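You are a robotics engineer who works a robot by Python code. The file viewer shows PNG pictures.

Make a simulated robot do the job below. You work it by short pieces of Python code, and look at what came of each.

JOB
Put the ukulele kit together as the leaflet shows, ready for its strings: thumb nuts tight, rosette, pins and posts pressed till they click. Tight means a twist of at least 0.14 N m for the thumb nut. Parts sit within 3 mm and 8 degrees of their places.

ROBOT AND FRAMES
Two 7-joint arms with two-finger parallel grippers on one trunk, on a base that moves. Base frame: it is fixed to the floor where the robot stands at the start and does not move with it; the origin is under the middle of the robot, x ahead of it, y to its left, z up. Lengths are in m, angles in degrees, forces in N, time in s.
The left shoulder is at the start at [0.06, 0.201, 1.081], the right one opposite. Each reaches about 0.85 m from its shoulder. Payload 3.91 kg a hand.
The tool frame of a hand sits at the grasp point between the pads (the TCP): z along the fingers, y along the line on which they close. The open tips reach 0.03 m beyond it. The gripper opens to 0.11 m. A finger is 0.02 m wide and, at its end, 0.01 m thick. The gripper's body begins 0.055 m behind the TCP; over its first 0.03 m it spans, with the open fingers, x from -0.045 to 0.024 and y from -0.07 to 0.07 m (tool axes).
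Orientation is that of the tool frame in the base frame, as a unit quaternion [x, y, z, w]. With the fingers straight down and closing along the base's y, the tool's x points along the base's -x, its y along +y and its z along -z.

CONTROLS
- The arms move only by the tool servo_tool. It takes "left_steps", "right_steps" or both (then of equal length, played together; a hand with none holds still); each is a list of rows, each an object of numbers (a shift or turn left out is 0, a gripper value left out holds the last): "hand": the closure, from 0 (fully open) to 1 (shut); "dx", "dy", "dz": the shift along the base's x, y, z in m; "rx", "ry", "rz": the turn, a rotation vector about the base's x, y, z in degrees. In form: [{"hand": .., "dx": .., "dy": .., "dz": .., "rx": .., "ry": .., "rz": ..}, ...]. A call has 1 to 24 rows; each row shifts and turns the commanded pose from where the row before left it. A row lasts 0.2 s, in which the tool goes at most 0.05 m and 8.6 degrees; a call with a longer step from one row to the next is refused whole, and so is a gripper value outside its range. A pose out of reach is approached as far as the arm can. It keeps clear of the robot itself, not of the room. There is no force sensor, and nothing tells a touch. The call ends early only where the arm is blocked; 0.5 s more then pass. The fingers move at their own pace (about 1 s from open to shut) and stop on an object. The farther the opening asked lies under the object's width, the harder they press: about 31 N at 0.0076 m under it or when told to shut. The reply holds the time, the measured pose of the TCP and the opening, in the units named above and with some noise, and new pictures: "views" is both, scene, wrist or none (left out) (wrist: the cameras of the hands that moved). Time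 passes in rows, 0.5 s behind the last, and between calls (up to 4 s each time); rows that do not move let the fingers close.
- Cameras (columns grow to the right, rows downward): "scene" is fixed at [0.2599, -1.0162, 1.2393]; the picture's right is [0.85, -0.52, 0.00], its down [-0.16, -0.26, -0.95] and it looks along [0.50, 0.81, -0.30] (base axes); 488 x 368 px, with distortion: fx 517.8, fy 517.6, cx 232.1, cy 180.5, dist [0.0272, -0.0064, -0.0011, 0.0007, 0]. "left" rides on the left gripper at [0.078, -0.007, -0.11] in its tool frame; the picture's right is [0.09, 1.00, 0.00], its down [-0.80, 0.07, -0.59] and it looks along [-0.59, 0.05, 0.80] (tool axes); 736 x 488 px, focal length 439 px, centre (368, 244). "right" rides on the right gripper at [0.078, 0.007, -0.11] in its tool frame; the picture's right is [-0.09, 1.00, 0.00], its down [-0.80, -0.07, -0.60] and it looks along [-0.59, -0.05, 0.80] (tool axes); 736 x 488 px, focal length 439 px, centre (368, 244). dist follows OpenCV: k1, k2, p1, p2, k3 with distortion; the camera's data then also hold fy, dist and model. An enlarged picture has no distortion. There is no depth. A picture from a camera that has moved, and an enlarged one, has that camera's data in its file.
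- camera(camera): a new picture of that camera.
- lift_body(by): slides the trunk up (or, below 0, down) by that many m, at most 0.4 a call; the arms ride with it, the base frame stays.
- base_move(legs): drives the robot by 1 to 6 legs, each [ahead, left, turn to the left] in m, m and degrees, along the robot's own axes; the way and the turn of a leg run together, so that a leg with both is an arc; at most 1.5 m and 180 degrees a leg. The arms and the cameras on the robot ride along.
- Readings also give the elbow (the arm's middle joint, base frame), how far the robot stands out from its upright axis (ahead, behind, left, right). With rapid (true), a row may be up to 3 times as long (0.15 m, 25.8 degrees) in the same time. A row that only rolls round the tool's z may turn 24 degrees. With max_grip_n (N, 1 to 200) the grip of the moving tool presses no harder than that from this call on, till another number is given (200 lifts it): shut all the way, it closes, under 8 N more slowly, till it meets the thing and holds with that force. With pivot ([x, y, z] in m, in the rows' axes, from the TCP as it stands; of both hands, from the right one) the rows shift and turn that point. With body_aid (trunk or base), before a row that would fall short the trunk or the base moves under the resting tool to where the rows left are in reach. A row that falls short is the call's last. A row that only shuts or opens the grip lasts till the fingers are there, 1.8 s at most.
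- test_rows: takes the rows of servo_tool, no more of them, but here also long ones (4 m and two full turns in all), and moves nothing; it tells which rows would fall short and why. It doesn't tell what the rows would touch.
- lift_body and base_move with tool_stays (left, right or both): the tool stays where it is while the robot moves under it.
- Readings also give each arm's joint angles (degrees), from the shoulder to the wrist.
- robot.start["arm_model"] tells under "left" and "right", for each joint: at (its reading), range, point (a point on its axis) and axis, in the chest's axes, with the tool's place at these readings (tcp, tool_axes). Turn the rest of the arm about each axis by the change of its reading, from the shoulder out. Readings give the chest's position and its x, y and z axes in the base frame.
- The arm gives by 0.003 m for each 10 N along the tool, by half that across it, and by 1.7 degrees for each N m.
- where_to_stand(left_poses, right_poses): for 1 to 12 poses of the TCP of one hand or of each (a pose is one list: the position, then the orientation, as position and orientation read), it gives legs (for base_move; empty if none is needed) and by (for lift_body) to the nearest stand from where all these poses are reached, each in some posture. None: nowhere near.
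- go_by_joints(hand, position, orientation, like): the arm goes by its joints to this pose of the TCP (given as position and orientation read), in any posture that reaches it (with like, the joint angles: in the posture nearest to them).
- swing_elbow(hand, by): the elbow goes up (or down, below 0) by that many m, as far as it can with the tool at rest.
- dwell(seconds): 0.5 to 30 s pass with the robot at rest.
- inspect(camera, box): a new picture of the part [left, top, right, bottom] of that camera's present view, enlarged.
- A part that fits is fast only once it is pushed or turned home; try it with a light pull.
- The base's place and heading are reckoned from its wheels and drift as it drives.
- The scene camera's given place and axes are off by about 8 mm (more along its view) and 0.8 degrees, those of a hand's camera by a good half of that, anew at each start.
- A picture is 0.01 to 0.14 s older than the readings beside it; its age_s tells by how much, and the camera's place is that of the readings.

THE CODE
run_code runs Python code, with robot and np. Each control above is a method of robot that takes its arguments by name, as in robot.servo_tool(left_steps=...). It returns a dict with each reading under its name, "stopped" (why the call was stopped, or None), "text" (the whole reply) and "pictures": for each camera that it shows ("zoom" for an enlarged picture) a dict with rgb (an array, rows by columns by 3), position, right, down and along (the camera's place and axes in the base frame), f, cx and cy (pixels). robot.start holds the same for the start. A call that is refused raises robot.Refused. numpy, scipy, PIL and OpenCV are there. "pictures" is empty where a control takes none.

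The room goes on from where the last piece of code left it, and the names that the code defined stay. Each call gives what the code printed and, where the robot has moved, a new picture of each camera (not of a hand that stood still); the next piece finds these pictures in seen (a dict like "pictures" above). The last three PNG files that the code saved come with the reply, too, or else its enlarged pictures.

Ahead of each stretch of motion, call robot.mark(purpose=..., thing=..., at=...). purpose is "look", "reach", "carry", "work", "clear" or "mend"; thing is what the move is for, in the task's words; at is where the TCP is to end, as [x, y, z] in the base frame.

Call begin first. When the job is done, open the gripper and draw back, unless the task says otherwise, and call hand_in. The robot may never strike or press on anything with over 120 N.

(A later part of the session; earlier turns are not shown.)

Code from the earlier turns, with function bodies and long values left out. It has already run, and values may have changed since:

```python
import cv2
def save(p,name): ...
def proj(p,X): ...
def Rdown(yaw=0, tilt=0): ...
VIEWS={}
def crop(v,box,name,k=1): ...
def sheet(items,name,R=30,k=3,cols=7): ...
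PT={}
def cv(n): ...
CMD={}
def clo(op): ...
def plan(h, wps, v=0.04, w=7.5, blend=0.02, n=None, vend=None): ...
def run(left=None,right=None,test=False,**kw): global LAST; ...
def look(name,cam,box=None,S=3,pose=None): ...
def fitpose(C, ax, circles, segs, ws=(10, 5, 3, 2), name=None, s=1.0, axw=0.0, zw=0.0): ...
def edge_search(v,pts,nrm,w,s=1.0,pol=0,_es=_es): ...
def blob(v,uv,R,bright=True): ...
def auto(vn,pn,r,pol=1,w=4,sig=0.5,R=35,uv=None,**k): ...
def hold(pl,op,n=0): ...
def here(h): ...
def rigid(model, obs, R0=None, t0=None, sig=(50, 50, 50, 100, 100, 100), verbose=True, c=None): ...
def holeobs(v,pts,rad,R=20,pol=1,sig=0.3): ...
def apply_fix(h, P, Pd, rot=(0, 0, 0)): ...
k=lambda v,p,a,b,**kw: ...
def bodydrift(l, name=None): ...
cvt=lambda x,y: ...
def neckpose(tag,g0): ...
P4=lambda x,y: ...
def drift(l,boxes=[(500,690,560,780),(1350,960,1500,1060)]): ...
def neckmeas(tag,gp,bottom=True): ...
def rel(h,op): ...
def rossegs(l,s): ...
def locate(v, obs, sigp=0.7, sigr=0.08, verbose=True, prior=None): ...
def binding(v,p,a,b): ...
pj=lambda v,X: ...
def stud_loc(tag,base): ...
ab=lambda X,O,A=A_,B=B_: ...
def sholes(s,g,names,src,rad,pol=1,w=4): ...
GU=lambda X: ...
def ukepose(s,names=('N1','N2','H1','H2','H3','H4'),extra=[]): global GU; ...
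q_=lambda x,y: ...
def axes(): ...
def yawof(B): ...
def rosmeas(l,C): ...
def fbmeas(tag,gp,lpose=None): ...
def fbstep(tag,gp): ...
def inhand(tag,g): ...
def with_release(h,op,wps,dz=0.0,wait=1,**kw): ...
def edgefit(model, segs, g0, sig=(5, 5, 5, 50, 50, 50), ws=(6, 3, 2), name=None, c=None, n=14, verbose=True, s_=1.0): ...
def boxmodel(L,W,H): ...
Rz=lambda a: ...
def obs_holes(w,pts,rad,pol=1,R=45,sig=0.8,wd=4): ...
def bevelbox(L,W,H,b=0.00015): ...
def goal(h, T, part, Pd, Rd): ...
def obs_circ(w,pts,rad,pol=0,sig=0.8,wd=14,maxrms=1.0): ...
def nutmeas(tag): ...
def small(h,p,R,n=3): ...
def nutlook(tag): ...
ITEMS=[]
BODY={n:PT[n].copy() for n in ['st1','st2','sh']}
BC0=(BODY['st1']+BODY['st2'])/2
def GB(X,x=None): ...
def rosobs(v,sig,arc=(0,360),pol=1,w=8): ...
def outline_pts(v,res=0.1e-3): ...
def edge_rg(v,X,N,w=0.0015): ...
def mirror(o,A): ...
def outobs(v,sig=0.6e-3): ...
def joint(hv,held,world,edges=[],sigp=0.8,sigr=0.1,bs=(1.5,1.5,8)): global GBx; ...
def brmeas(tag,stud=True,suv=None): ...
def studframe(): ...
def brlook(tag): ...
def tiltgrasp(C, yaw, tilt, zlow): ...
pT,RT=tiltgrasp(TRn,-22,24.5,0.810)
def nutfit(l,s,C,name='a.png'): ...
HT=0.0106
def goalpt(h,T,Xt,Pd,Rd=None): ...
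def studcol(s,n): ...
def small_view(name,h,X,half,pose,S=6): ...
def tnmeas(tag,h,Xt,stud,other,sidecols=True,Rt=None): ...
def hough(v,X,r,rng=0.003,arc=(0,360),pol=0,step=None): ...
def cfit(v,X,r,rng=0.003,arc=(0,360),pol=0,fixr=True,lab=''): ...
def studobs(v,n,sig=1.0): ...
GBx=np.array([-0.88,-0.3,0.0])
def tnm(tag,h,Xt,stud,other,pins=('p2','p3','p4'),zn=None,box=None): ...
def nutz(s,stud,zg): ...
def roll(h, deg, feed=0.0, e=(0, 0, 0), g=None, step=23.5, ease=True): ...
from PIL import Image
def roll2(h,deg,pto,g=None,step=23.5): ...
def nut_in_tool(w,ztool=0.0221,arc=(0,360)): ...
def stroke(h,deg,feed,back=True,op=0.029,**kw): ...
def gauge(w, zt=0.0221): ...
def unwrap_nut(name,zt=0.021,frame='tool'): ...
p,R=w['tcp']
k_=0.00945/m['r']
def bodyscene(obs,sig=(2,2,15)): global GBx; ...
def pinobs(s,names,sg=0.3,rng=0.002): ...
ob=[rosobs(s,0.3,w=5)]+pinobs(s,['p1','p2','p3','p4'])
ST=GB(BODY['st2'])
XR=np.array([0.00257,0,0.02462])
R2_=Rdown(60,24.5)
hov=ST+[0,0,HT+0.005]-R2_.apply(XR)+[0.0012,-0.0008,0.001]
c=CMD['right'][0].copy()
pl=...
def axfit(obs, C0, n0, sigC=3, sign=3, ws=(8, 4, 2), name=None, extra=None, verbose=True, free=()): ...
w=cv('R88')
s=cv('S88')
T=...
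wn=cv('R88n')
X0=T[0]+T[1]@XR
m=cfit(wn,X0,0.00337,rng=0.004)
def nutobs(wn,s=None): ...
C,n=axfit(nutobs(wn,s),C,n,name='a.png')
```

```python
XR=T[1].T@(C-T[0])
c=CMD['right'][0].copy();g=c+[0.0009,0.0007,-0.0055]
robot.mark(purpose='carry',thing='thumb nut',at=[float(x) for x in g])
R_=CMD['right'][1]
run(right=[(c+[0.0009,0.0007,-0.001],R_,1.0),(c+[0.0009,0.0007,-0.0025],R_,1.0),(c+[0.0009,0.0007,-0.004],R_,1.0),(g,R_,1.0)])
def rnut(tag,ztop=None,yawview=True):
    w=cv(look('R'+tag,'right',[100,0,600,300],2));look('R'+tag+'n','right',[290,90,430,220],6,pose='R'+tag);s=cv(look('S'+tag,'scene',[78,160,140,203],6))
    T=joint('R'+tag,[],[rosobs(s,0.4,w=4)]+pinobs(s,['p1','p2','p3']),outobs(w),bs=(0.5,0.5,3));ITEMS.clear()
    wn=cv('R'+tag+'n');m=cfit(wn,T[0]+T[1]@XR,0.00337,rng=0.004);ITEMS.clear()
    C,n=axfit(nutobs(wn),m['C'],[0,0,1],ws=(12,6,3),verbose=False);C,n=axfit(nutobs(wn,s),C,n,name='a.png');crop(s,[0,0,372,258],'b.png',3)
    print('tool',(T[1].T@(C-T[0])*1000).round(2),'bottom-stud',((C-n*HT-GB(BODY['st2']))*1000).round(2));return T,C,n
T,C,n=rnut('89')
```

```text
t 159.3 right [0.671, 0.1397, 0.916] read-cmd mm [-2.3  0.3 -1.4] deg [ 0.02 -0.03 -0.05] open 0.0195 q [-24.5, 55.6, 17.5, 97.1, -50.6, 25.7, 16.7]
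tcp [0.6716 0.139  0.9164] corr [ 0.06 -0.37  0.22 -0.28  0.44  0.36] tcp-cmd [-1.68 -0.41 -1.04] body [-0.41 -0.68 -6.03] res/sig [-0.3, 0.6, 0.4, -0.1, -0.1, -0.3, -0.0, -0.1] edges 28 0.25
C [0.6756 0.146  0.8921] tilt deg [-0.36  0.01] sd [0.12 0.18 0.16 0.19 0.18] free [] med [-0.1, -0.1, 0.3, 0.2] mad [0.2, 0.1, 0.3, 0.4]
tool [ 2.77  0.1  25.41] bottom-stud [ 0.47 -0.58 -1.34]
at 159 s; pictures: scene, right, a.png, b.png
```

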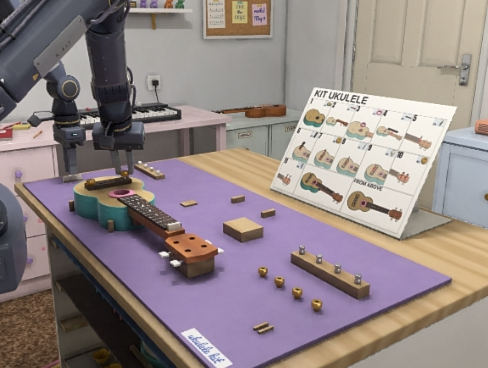

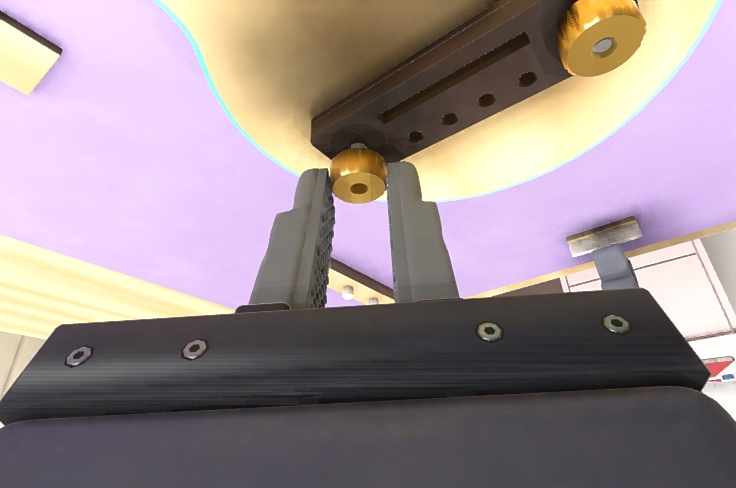

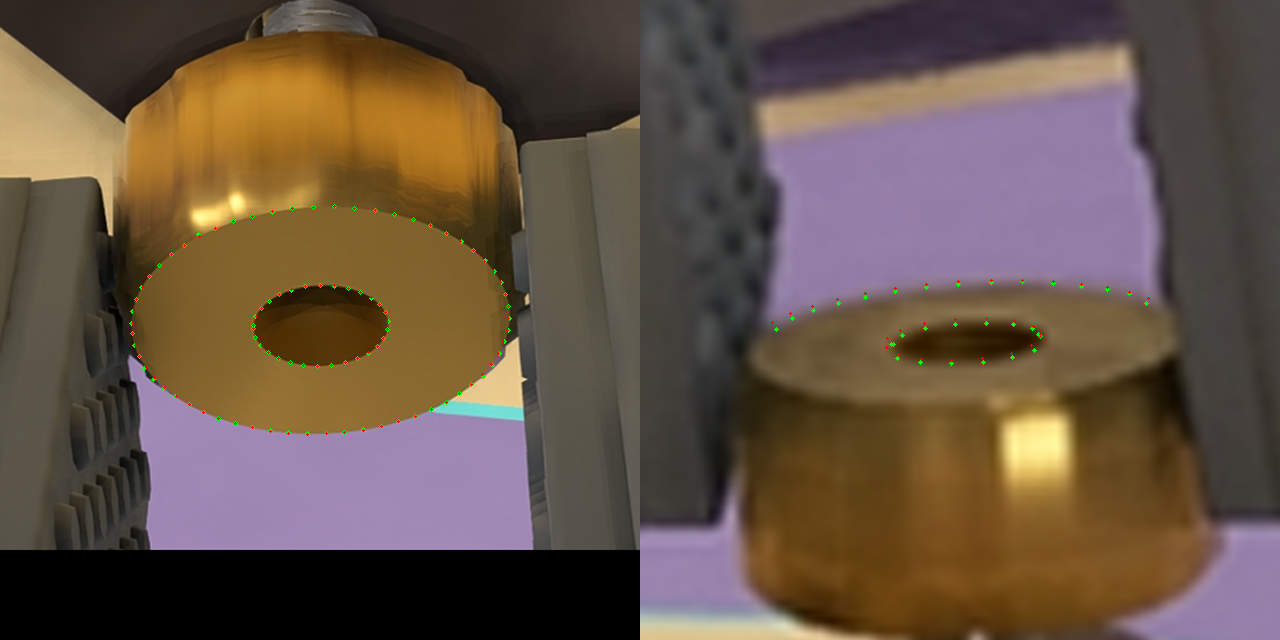

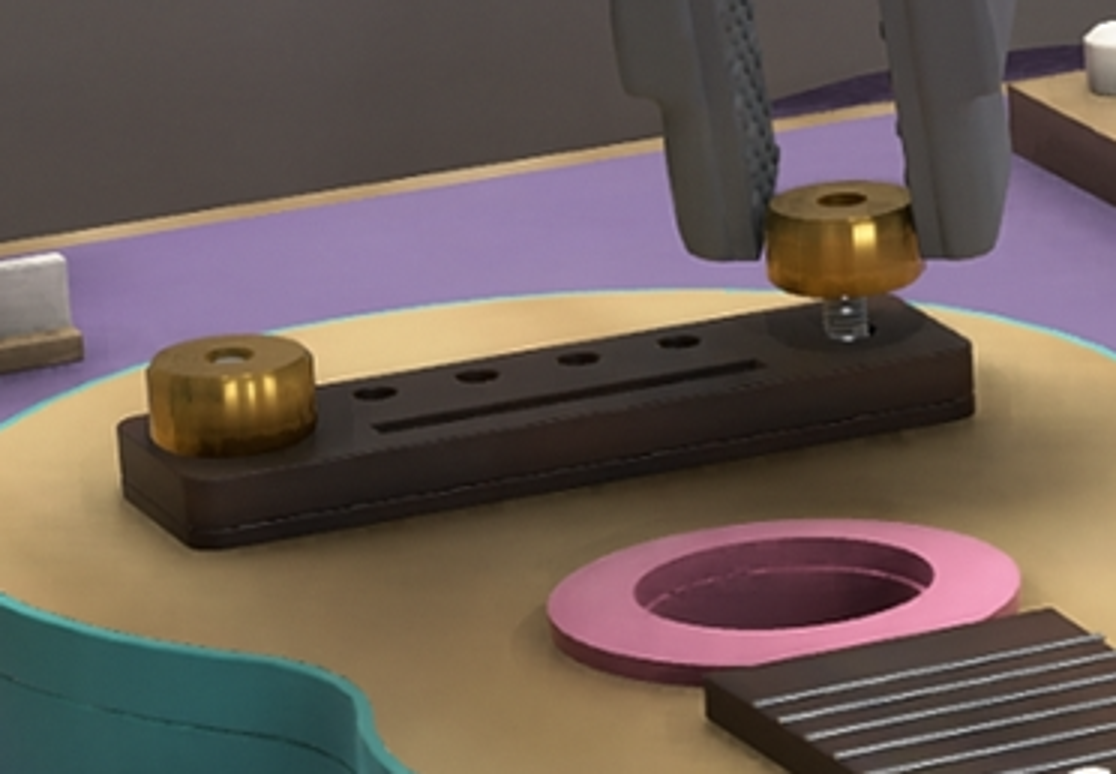

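```python
c=CMD['right'][0].copy();g=c+[-0.0003,0.0005,-0.0041]
run(right=small('right',g,CMD['right'][1],4))
T,C,n=rnut('90')
```

```text
t 160.3 right [0.6723, 0.1387, 0.9124] read-cmd mm [-0.7 -1.2 -0.9] deg [ 0.07 -0.1  -0.12] open 0.0195 q [-24.8, 55.9, 16.9, 97.2, -50.9, 25.1, 17.1]
tcp [0.6716 0.1386 0.913 ] corr [-0.39  0.45  0.53  0.01  0.89  0.48] tcp-cmd [-1.46 -1.26 -0.28] body [ 0.21 -0.63 -8.13] res/sig [0.1, 0.8, 0.8, 0.0, -0.4, -0.1, -0.6, 0.1] edges 32 0.34
C [0.6755 0.1456 0.8888] tilt deg [-0.09 -0.09] sd [0.13 0.18 0.16 0.19 0.18] free [] med [-0.1, -0.1, 0.3, 0.3] mad [0.2, 0.1, 0.3, 0.5]
tool [ 2.77  0.07 25.33] bottom-stud [-0.25 -0.91 -4.6 ]
at 160 s; pictures: scene, right, a.png, b.png
```

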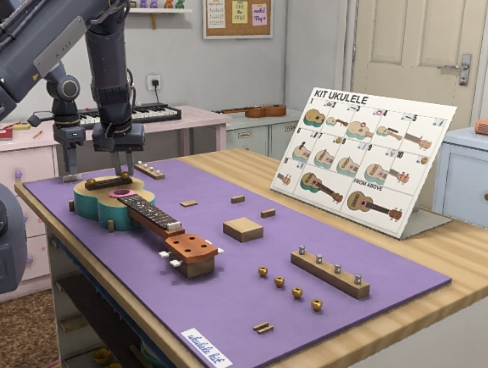

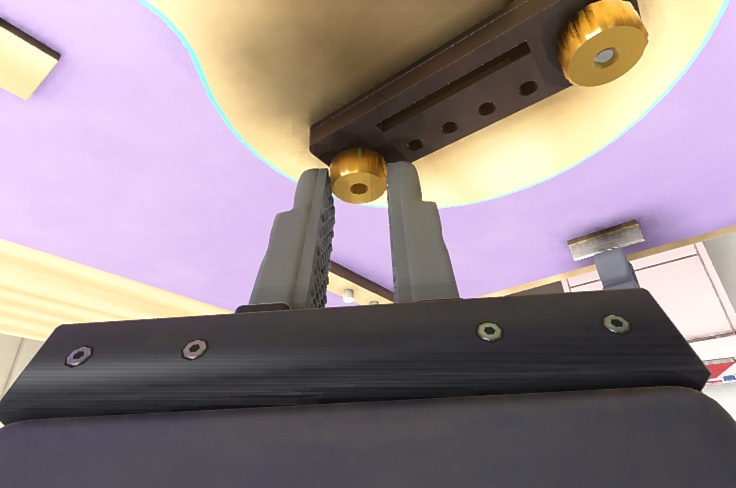

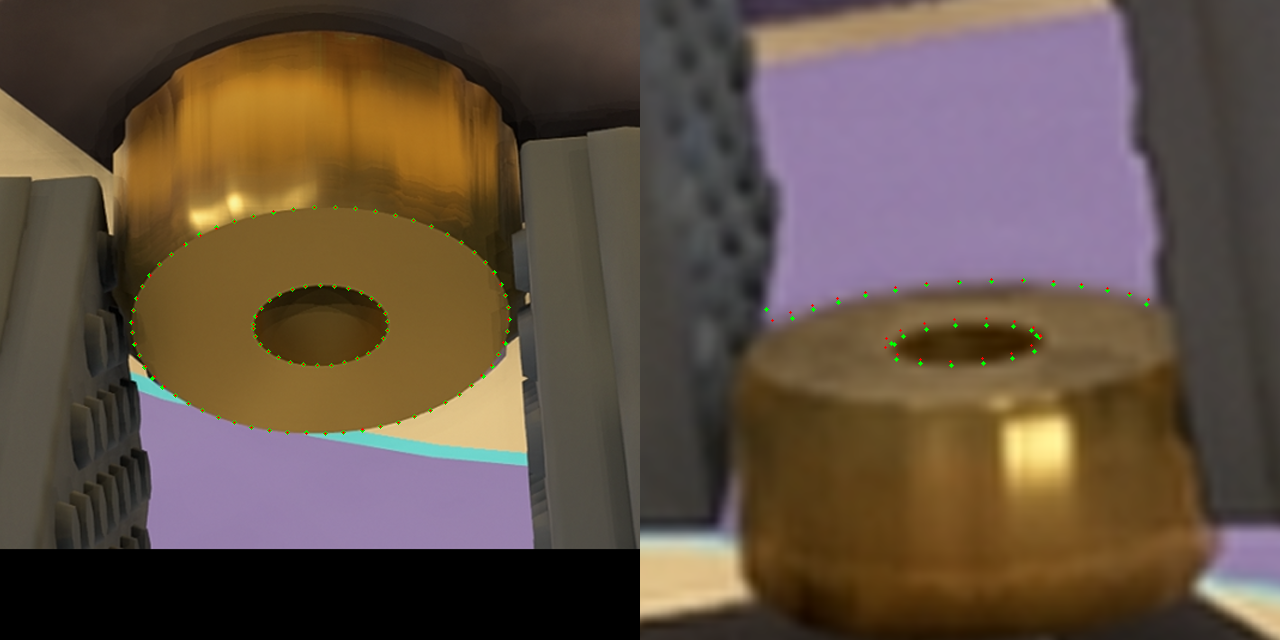

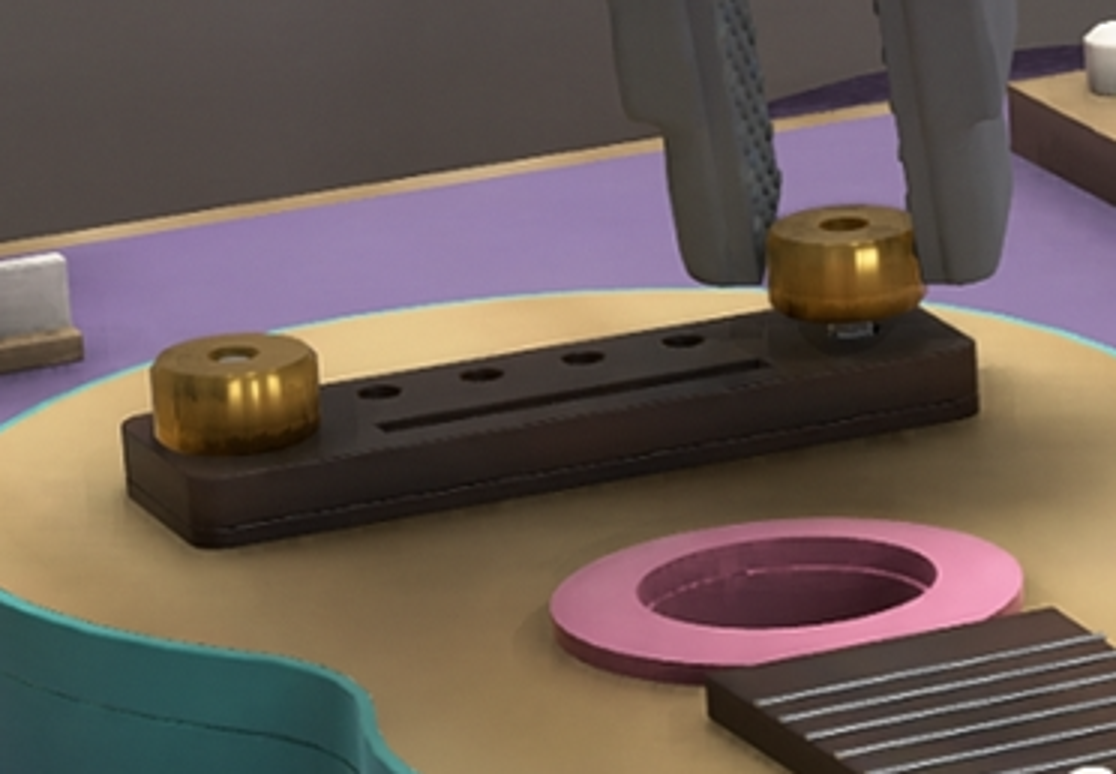

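```python
ST=GB(BODY['st2']);AX2=np.r_[ST[:2]+[0.0016,0.0001],0.8884+0.0221+0.001]
pl0,pl=with_release('right',0.029,[(AX2,Rdown(66),None)],wait=1)
old=CMD['right'];CMD['right']=list(pl[-1]);pl2=roll2('right',-180,AX2);CMD['right']=old
run(right=pl0+pl+pl2,test=True)
robot.mark(purpose='work',thing='thumb nut',at=[float(x) for x in AX2])
run(right=pl0);run(right=pl+pl2)
w=cv(look('R91','right',[290,110,440,240],6));gauge(w);save(w,'a.png');ITEMS.clear()
s=cv(look('S91','scene',[78,160,140,203],6));crop(s,[0,0,372,258],'b.png',3)
```

```text
15 every row is in reach
t 161.0 right [0.6723, 0.1409, 0.9126] read-cmd mm [-0.7  1.  -0.7] deg [ 0.02 -0.03 -0.05] open 0.0288 q [-24.9, 56.0, 16.9, 97.1, -50.9, 25.2, 17.1]
t 164.3 right [0.6766, 0.1467, 0.9097] read-cmd mm [-0.8  0.1 -1.8] deg [-0.32  0.07  0.24] open 0.0288 q [-15.2, 76.1, 48.9, 73.8, -66.3, 76.6, -169.3]
nut top in tool [-0.61 -0.3  21.32] world [0.6755 0.1466 0.8891]
at 164 s; pictures: scene, right, a.png, b.png
```

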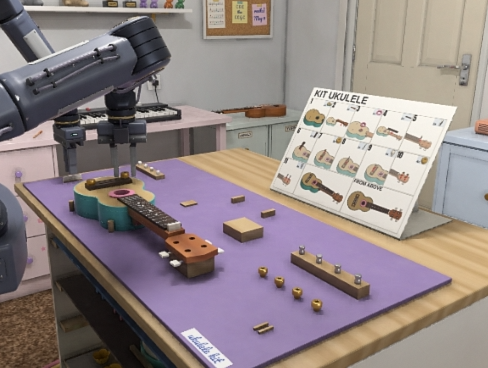

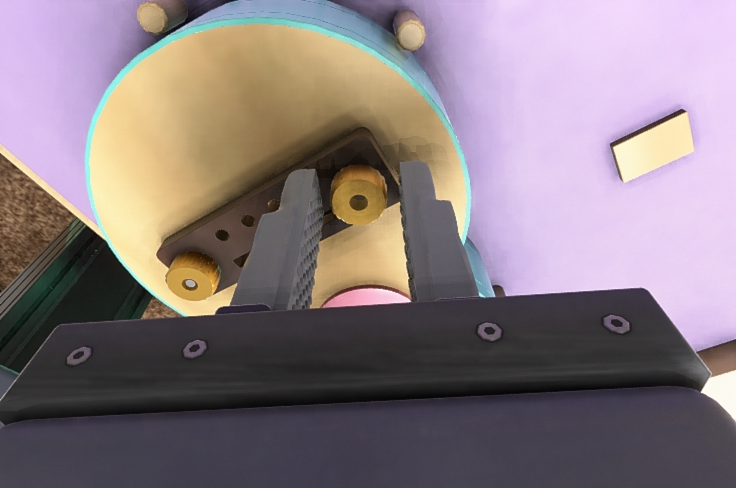

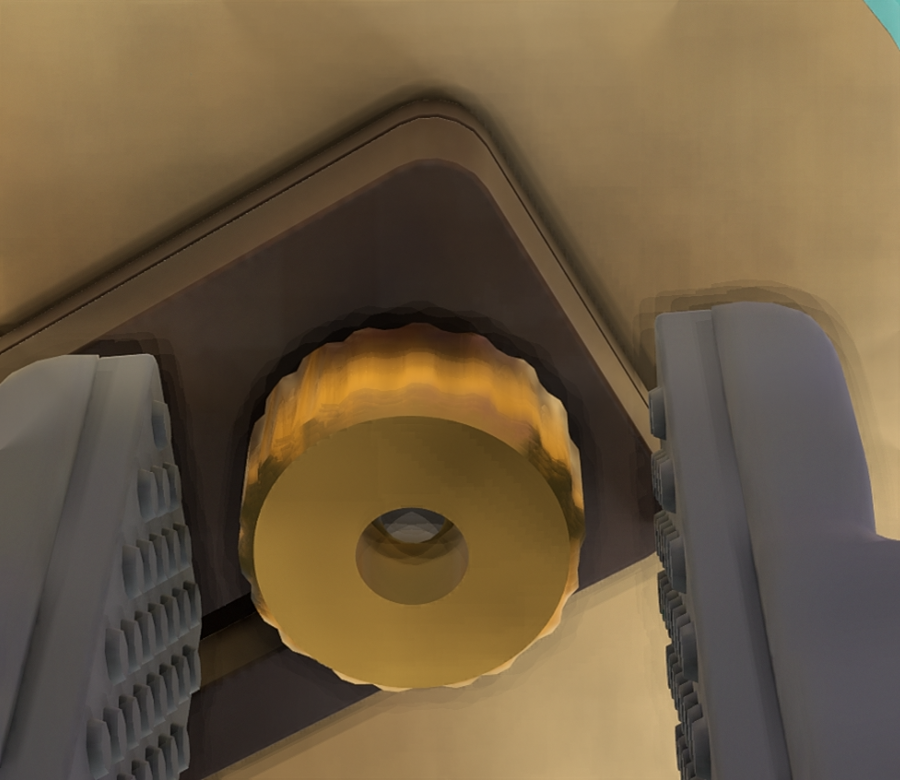

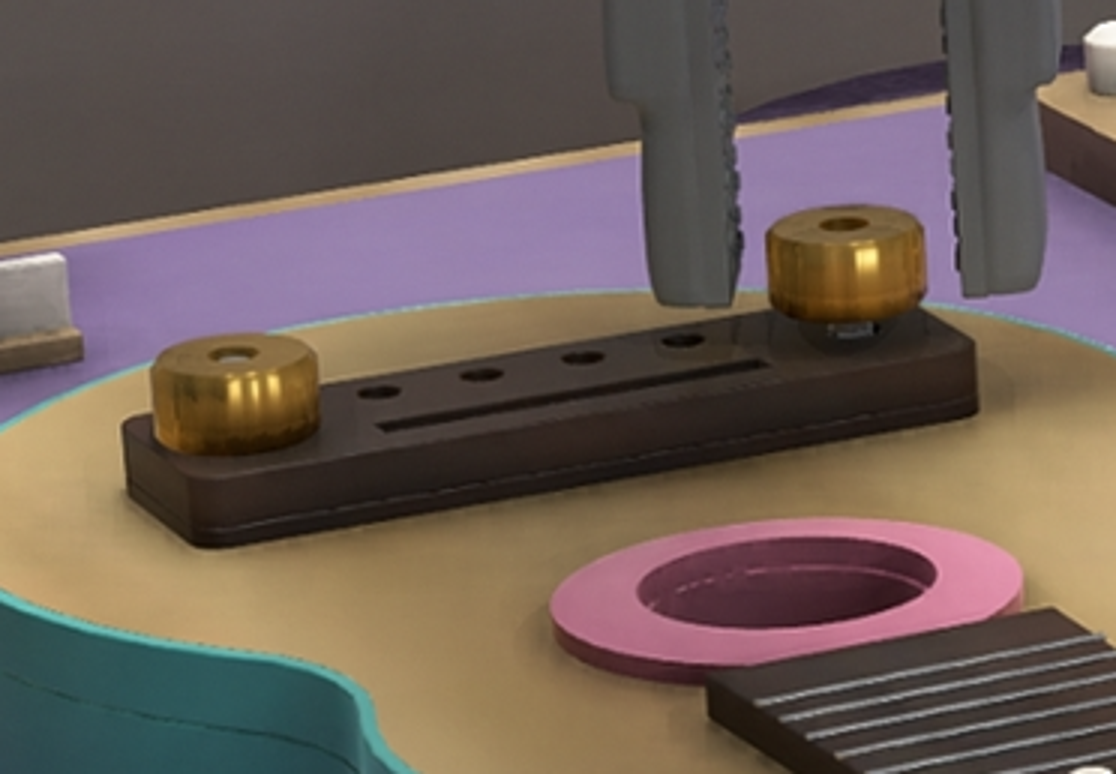

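```python
c=CMD['right'][0].copy()
for d in (364,380,400): run(right=roll2('right',d,c),test=True)
```

```text
17 every row is in reach
18 every row is in reach
19 every row is in reach
at 164 s; pictures: scene
```

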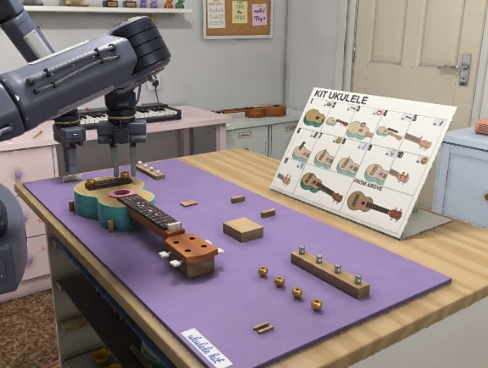

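```python
c=CMD['right'][0].copy();R_=CMD['right'][1]
run(right=[(c+[0,0,0.0006],R_,clo(0.025)),(c+[0,0,0.0006],R_,1.0)])
run(right=hold(roll2('right',380,c-[0,0,0.0010]),0.029))
s=cv(look('S92','scene',[78,160,140,203],6));crop(s,[0,0,372,258],'c.png',3)
run(right=roll2('right',-375,c-[0,0,0.0004]))
w=cv(look('R92','right',[290,110,440,240],6));gauge(w);save(w,'a.png');ITEMS.clear()
s=cv(look('S93','scene',[78,160,140,203],6));crop(s,[0,0,372,258],'b.png',3)
```

```text
t 165.1 right [0.6762, 0.1466, 0.9099] read-cmd mm [-1.2  0.  -2.2] deg [-0.48  0.1  -0.24] open 0.0197 q [-15.3, 76.1, 48.8, 73.7, -66.1, 76.7, -168.9]
t 169.6 right [0.6769, 0.1454, 0.9091] read-cmd mm [-0.5 -1.2 -1.4] deg [-0.15  0.06 -0.1 ] open 0.0292 q [-55.2, 67.7, -24.4, 74.0, 9.5, 55.0, 170.1]
t 173.4 right [0.6756, 0.1452, 0.9083] read-cmd mm [-1.8 -1.4 -2.8] deg [-0.16  0.04  0.18] open 0.0292 q [-16.8, 74.5, 44.9, 74.1, -62.9, 73.6, -165.2]
nut top in tool [-0.13  0.8  20.95] world [0.6758 0.1459 0.8876]
at 173 s; pictures: scene, right, c.png, a.png, b.png
```

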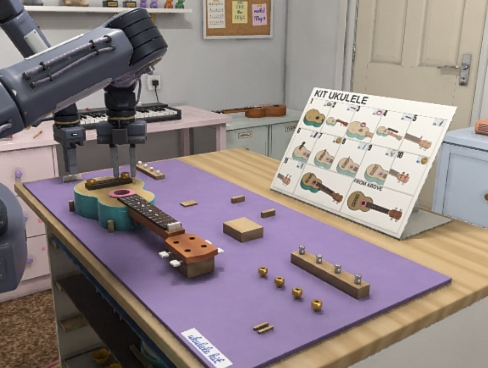

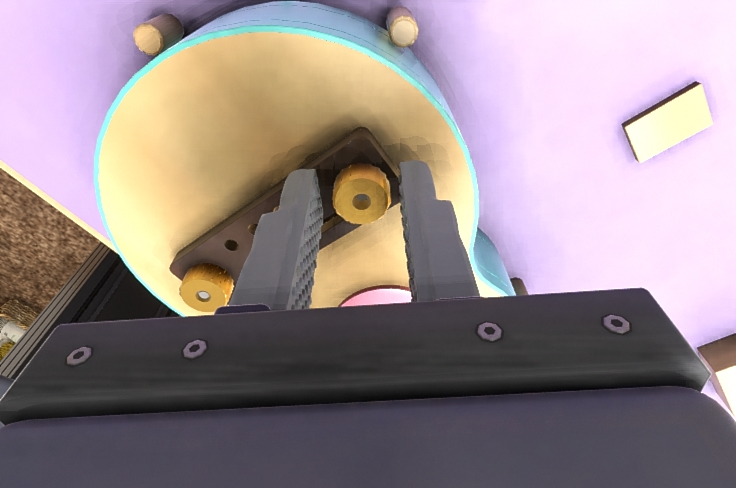

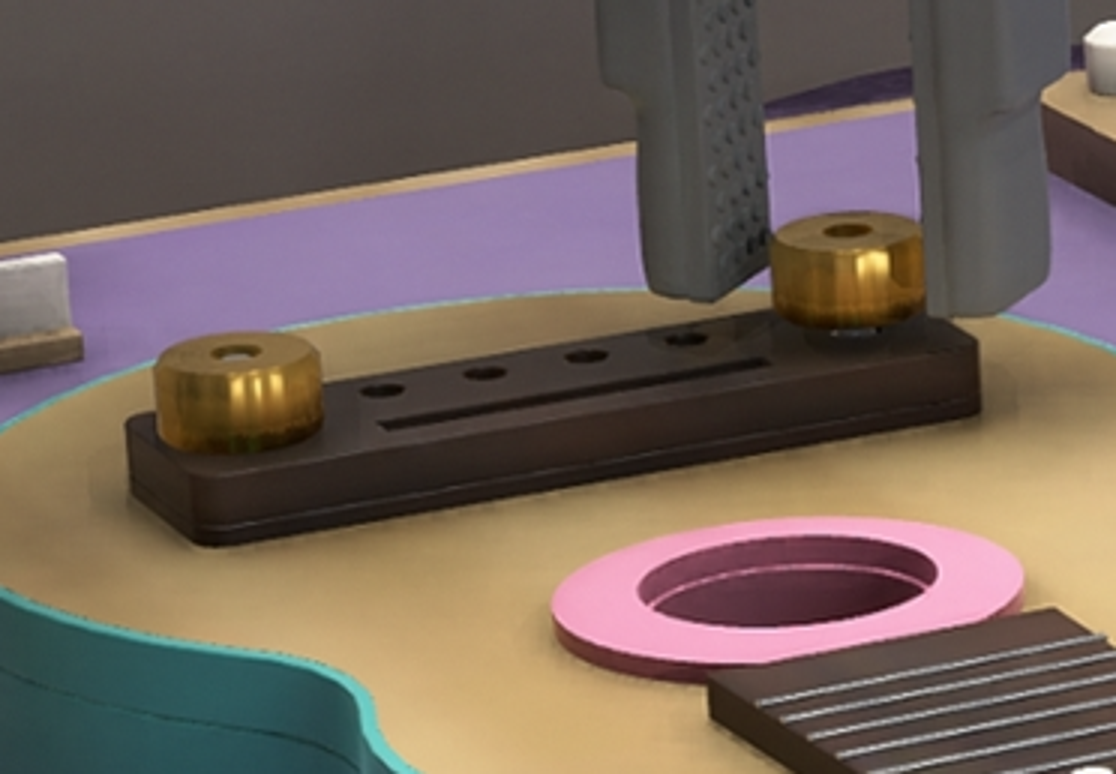

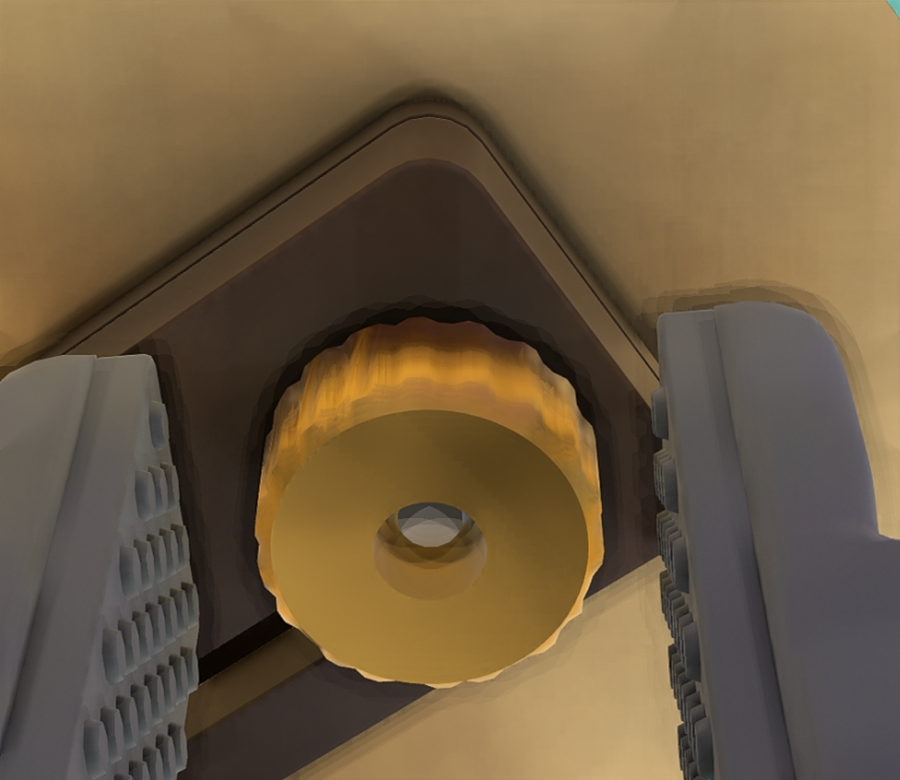

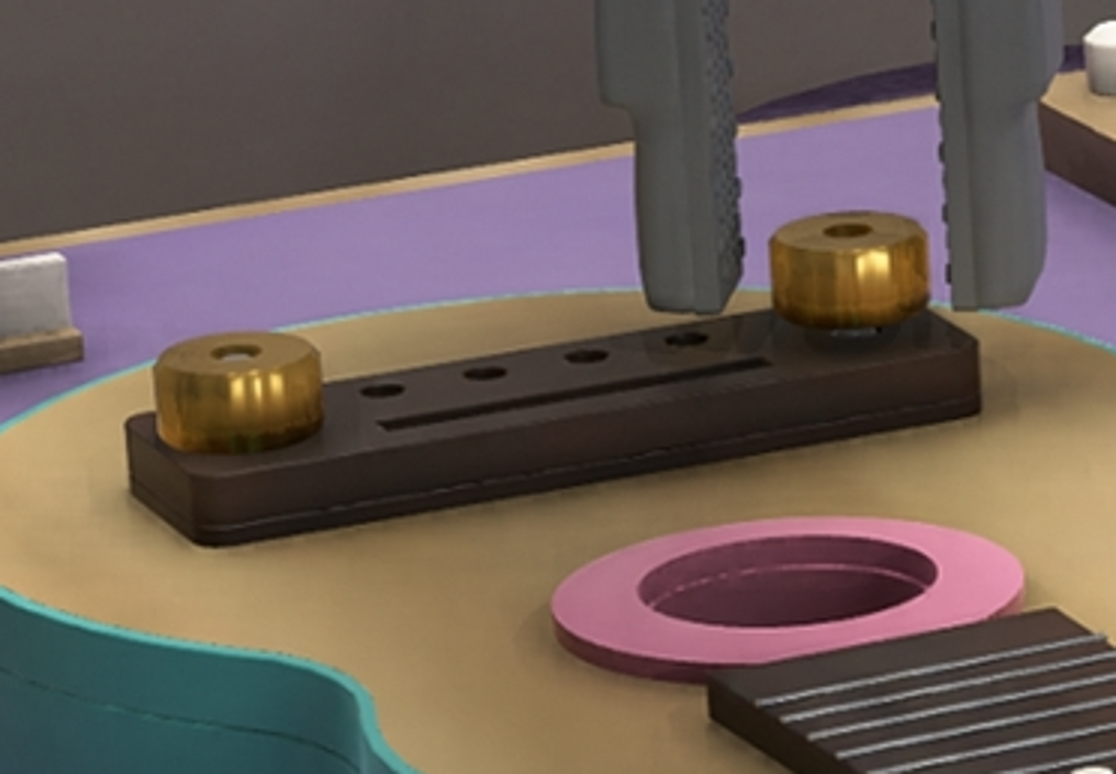

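```python
c=CMD['right'][0]+[0.0004,-0.0002,0.0006];R_=CMD['right'][1]
run(right=[(c,R_,clo(0.025)),(c,R_,1.0)])
for i in range(2):
    run(right=hold(roll2('right',375,c-[0,0,0.0010]),0.029))
    c=c-[0,0,0.0009]
    run(right=roll2('right',-375,c))
    w=cv(look('R9%d'%(4+i),'right',[290,110,440,240],6));gauge(w);save(w,'ab'[i]+'.png');ITEMS.clear()
    run(right=rel('right',0.0))
s=cv(look('S95','scene',[78,160,140,203],6));crop(s,[0,0,372,258],'c.png',3)
```

```text
t 174.8 right [0.6768, 0.1471, 0.9098] read-cmd mm [-1.   0.7 -1.9] deg [-0.16  0.04 -0.07] open 0.0197 q [-16.5, 74.8, 45.7, 73.8, -63.5, 74.5, -164.8]
t 179.0 right [0.677, 0.1464, 0.9081] read-cmd mm [-0.8  0.  -2.6] deg [-0.15  0.06 -0.2 ] open 0.0288 q [-57.3, 68.6, -28.4, 73.8, 14.1, 55.7, 167.4]
t 182.9 right [0.676, 0.1462, 0.9072] read-cmd mm [-1.8 -0.2 -3.6] deg [-0.57  0.06  0.18] open 0.0288 q [-17.8, 74.0, 42.8, 73.7, -61.1, 72.8, -166.0]
nut top in tool [ 0.1  -0.24 21.52] world [0.6762 0.1469 0.8863]
t 183.8 right [0.6757, 0.1465, 0.9076] read-cmd mm [-2.1  0.1 -3.2] deg [-0.2  -0.12  0.34] open 0.0189 q [-17.6, 73.8, 42.8, 74.2, -61.2, 72.2, -165.8]
t 187.9 right [0.6764, 0.1473, 0.9056] read-cmd mm [-1.4  0.9 -4.2] deg [-0.03  0.36 -0.1 ] open 0.0287 q [-58.4, 69.9, -30.9, 73.5, 17.5, 56.1, 165.1]
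t 191.7 right [0.6772, 0.1458, 0.9075] read-cmd mm [-0.6 -0.6 -2.4] deg [-0.37  0.18  0.08] open 0.0287 q [-18.1, 73.7, 41.9, 73.7, -60.3, 72.2, -166.3]
nut top in tool [ 0.45 -0.1  20.77] world [0.6769 0.147  0.8865]
t 192.5 right [0.6769, 0.1461, 0.9078] read-cmd mm [-0.9 -0.3 -2.1] deg [ 0.   -0.    0.34] open 0.0198 q [-17.9, 73.4, 42.0, 74.2, -60.4, 71.7, -166.2]
at 193 s; pictures: scene, right, a.png, b.png, c.png
```

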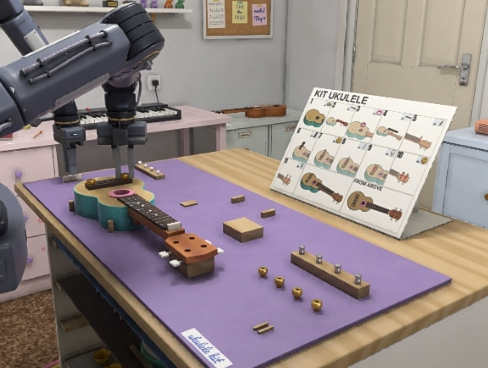

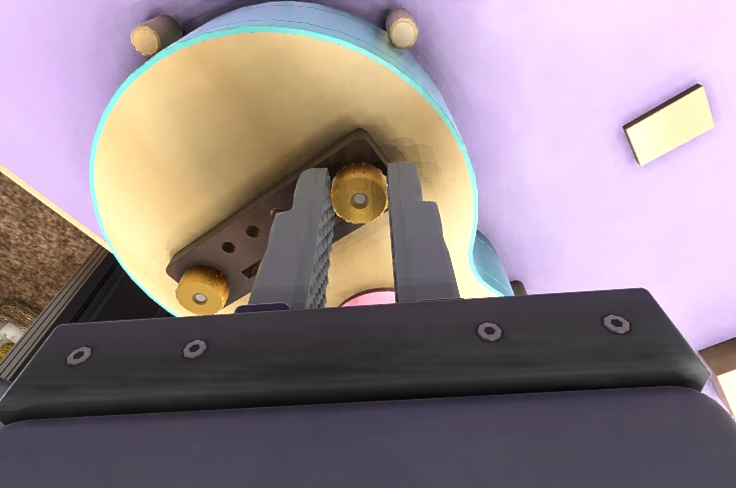

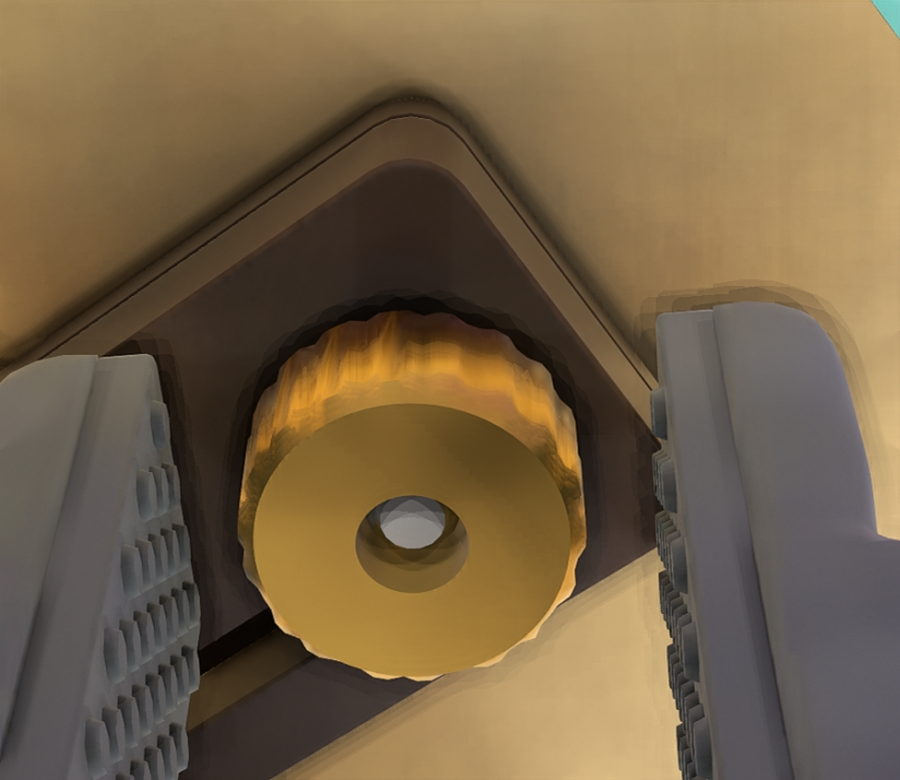

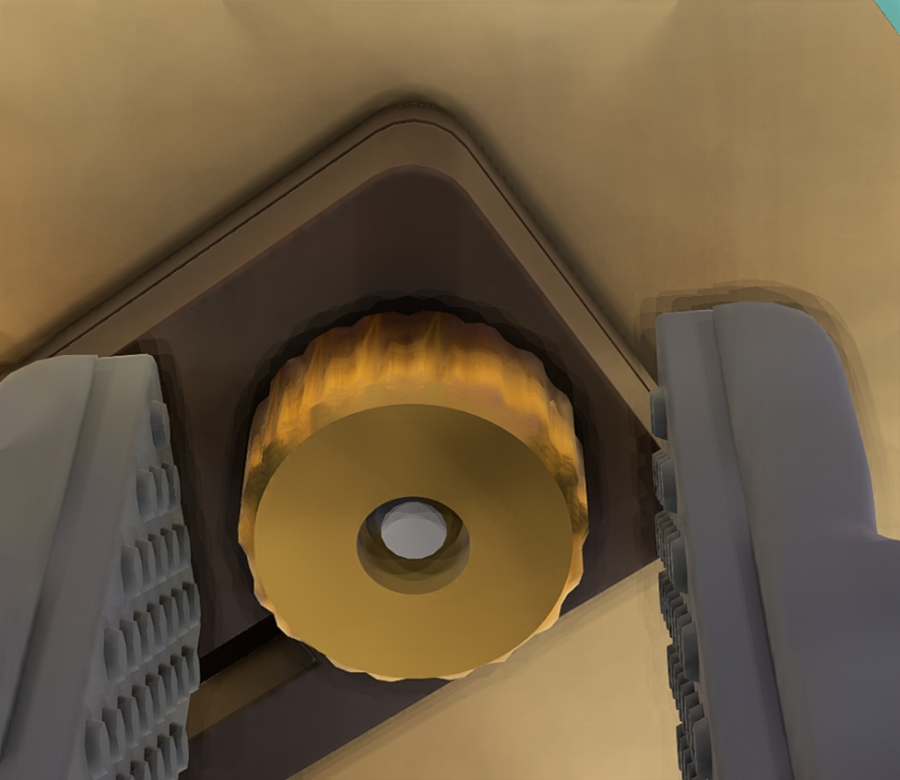

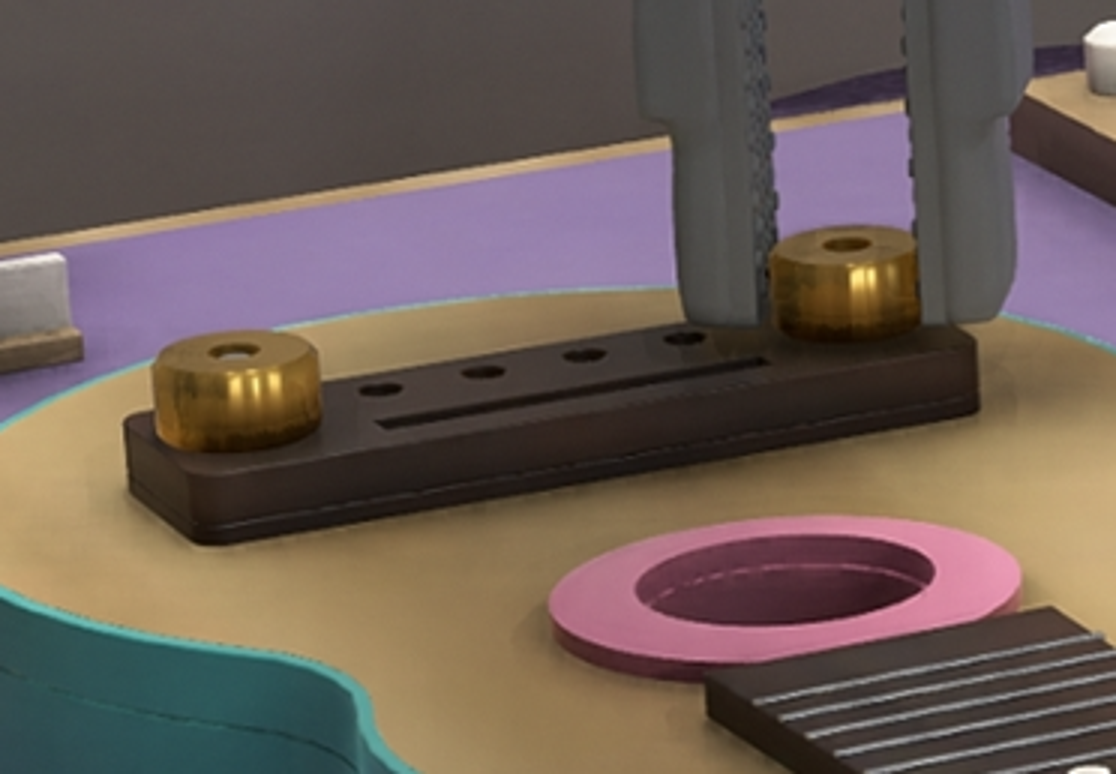

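```python
c=CMD['right'][0].copy()
run(right=hold(roll2('right',375,c-[0,0,0.0007]),0.029))
c=c-[0,0,0.0003]
run(right=roll2('right',-215,c))
run(right=rel('right',0.0),max_grip_n=200)
w=cv(look('R96','right',[290,110,440,240],6));gauge(w);save(w,'a.png');ITEMS.clear()
run(right=roll2('right',70,c,step=12))
w=cv(look('R97','right',[290,110,440,240],6));gauge(w);save(w,'b.png');ITEMS.clear()
s=cv(look('S97','scene',[78,160,140,203],6));crop(s,[0,0,372,258],'c.png',3)
```

```text
t 196.6 right [0.6756, 0.1476, 0.9062] read-cmd mm [-2.2  1.2 -3. ] deg [-0.26  0.02 -0.35] open 0.0288 q [-59.5, 70.1, -32.3, 74.0, 19.0, 56.0, 164.5]
t 199.3 right [0.676, 0.1467, 0.9063] read-cmd mm [-1.8  0.3 -3.3] deg [ 0.   -0.   -0.17] open 0.0288 q [-33.1, 66.0, 13.7, 73.8, -32.7, 59.3, -19.3]
t 200.0 right [0.6756, 0.1467, 0.9064] read-cmd mm [-2.2  0.3 -3.2] deg [-0.06  0.25 -0.17] open 0.0187 q [-33.1, 66.0, 13.7, 73.8, -32.6, 59.4, -19.4]
nut top in tool [ 0.8   0.13 22.  ] world [0.6754 0.1453 0.8846]
t 201.8 right [0.6768, 0.1458, 0.9079] read-cmd mm [-1.  -0.6 -1.7] deg [ 0.02 -0.23  0.14] open 0.0197 q [-41.3, 64.9, -0.4, 74.4, -18.1, 55.3, 42.0]
nut top in tool [ 0.54  0.13 22.1 ] world [0.6759 0.1463 0.8858]
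at 202 s; pictures: scene, right, a.png, b.png, c.png
```

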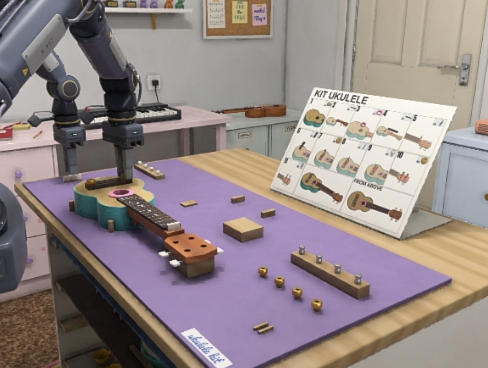

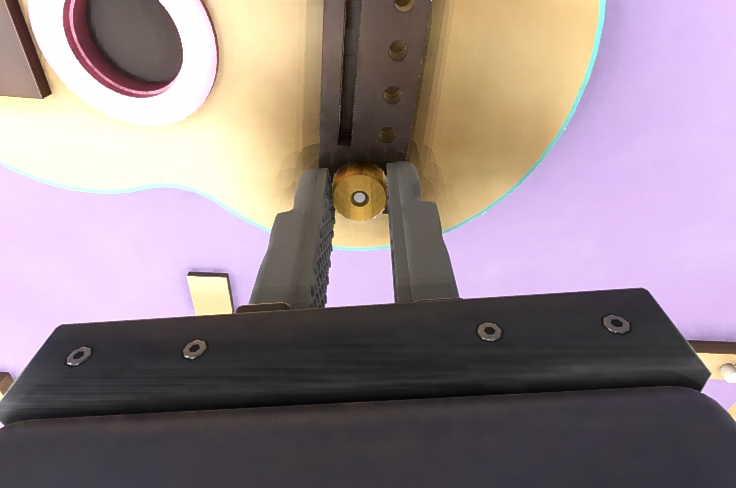

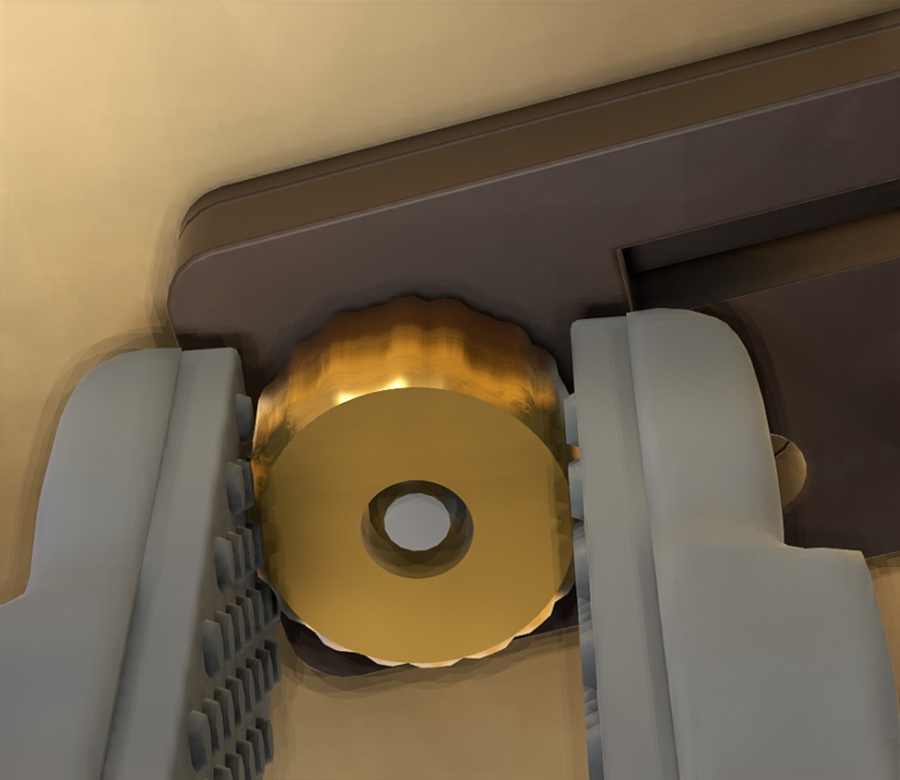

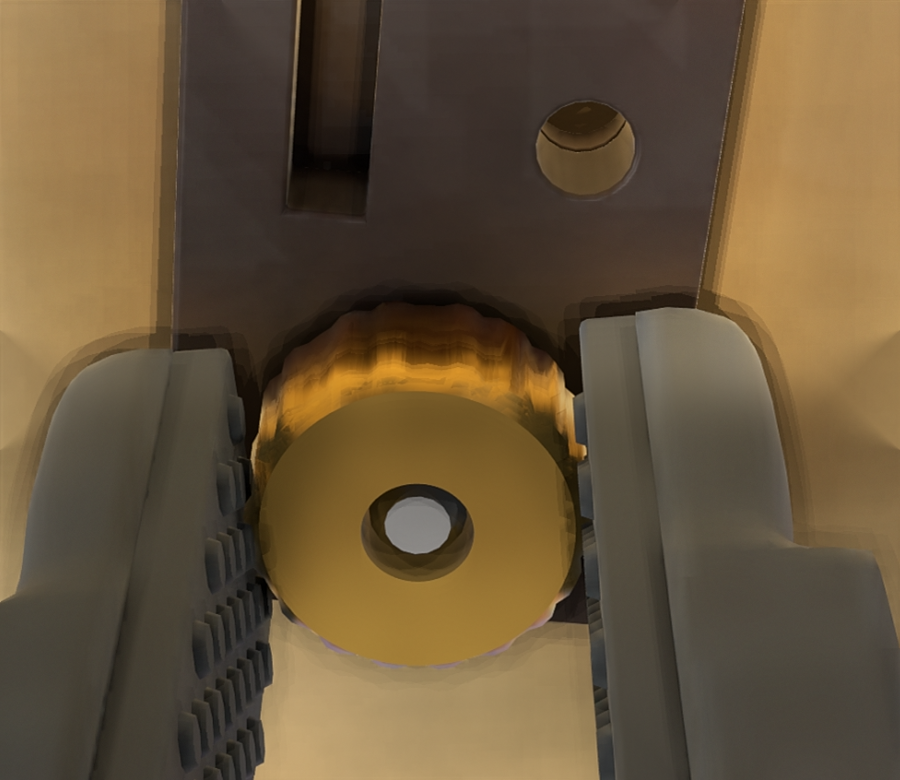

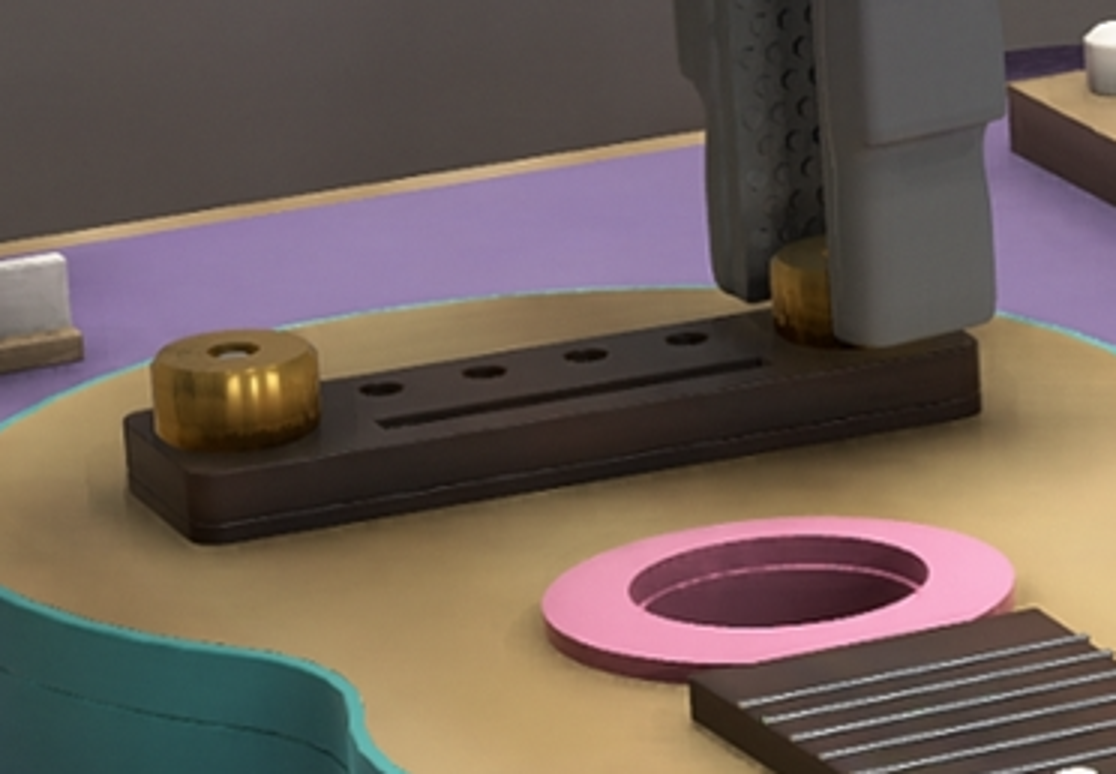

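```python
ims=[]
for n in ['R95','R96','R97']:
    im,yaw=unwrap_nut(n,0.022);ims.append(im);print(n,round(yaw,1))
A=np.concatenate(ims,0);A[:,::100]=(255,0,0)
ims=[]
for n in ['R94','R95','R96','R97']:
    w=cv(n);p,R=w['tcp'];m=cfit(w,p+R@[0,0,0.022],0.00337,rng=0.004);u,v_=m['uv'];ITEMS.clear()
    ims.append(np.array(Image.fromarray(w['rgb']).transform((310,300),Image.AFFINE,(0.5,0,u-77,0,0.5,v_-75),Image.BICUBIC)))
B=np.concatenate(ims,1);B[::25,::4]=(255,0,0);Image.fromarray(np.concatenate([A,B],0)).save('a.png')
print(boxmodel(1,2,3))
print(PT['u2'],PT['u3'],PT['u4'])
crop(cv('m3'),[500,0,1400,560],'b.png',2);print(VIEWS['m3']['rgb'].shape)
```

```text
R95 -118.9
R96 80.9
R97 11.2
{'nrb': array([-0.5, -1. ,  0. ]), 'nrt': array([-0.5, -1. ,  3. ]), 'nlb': array([-0.5,  1. ,  0. ]), 'nlt': array([-0.5,  1. ,  3. ]), 'frb': array([ 0.5, -1. ,  0. ]), 'frt': array([ 0.5, -1. ,  3. ]), 'flb': array([0.5, 1. , 0. ]), 'flt': array([0.5, 1. , 3. ])}
[ 0.7443 -0.3852  0.8249] [ 0.7465 -0.4301  0.8249] [ 0.7488 -0.475   0.8249]
(798, 1800, 3)
at 202 s; pictures: a.png, b.png
```

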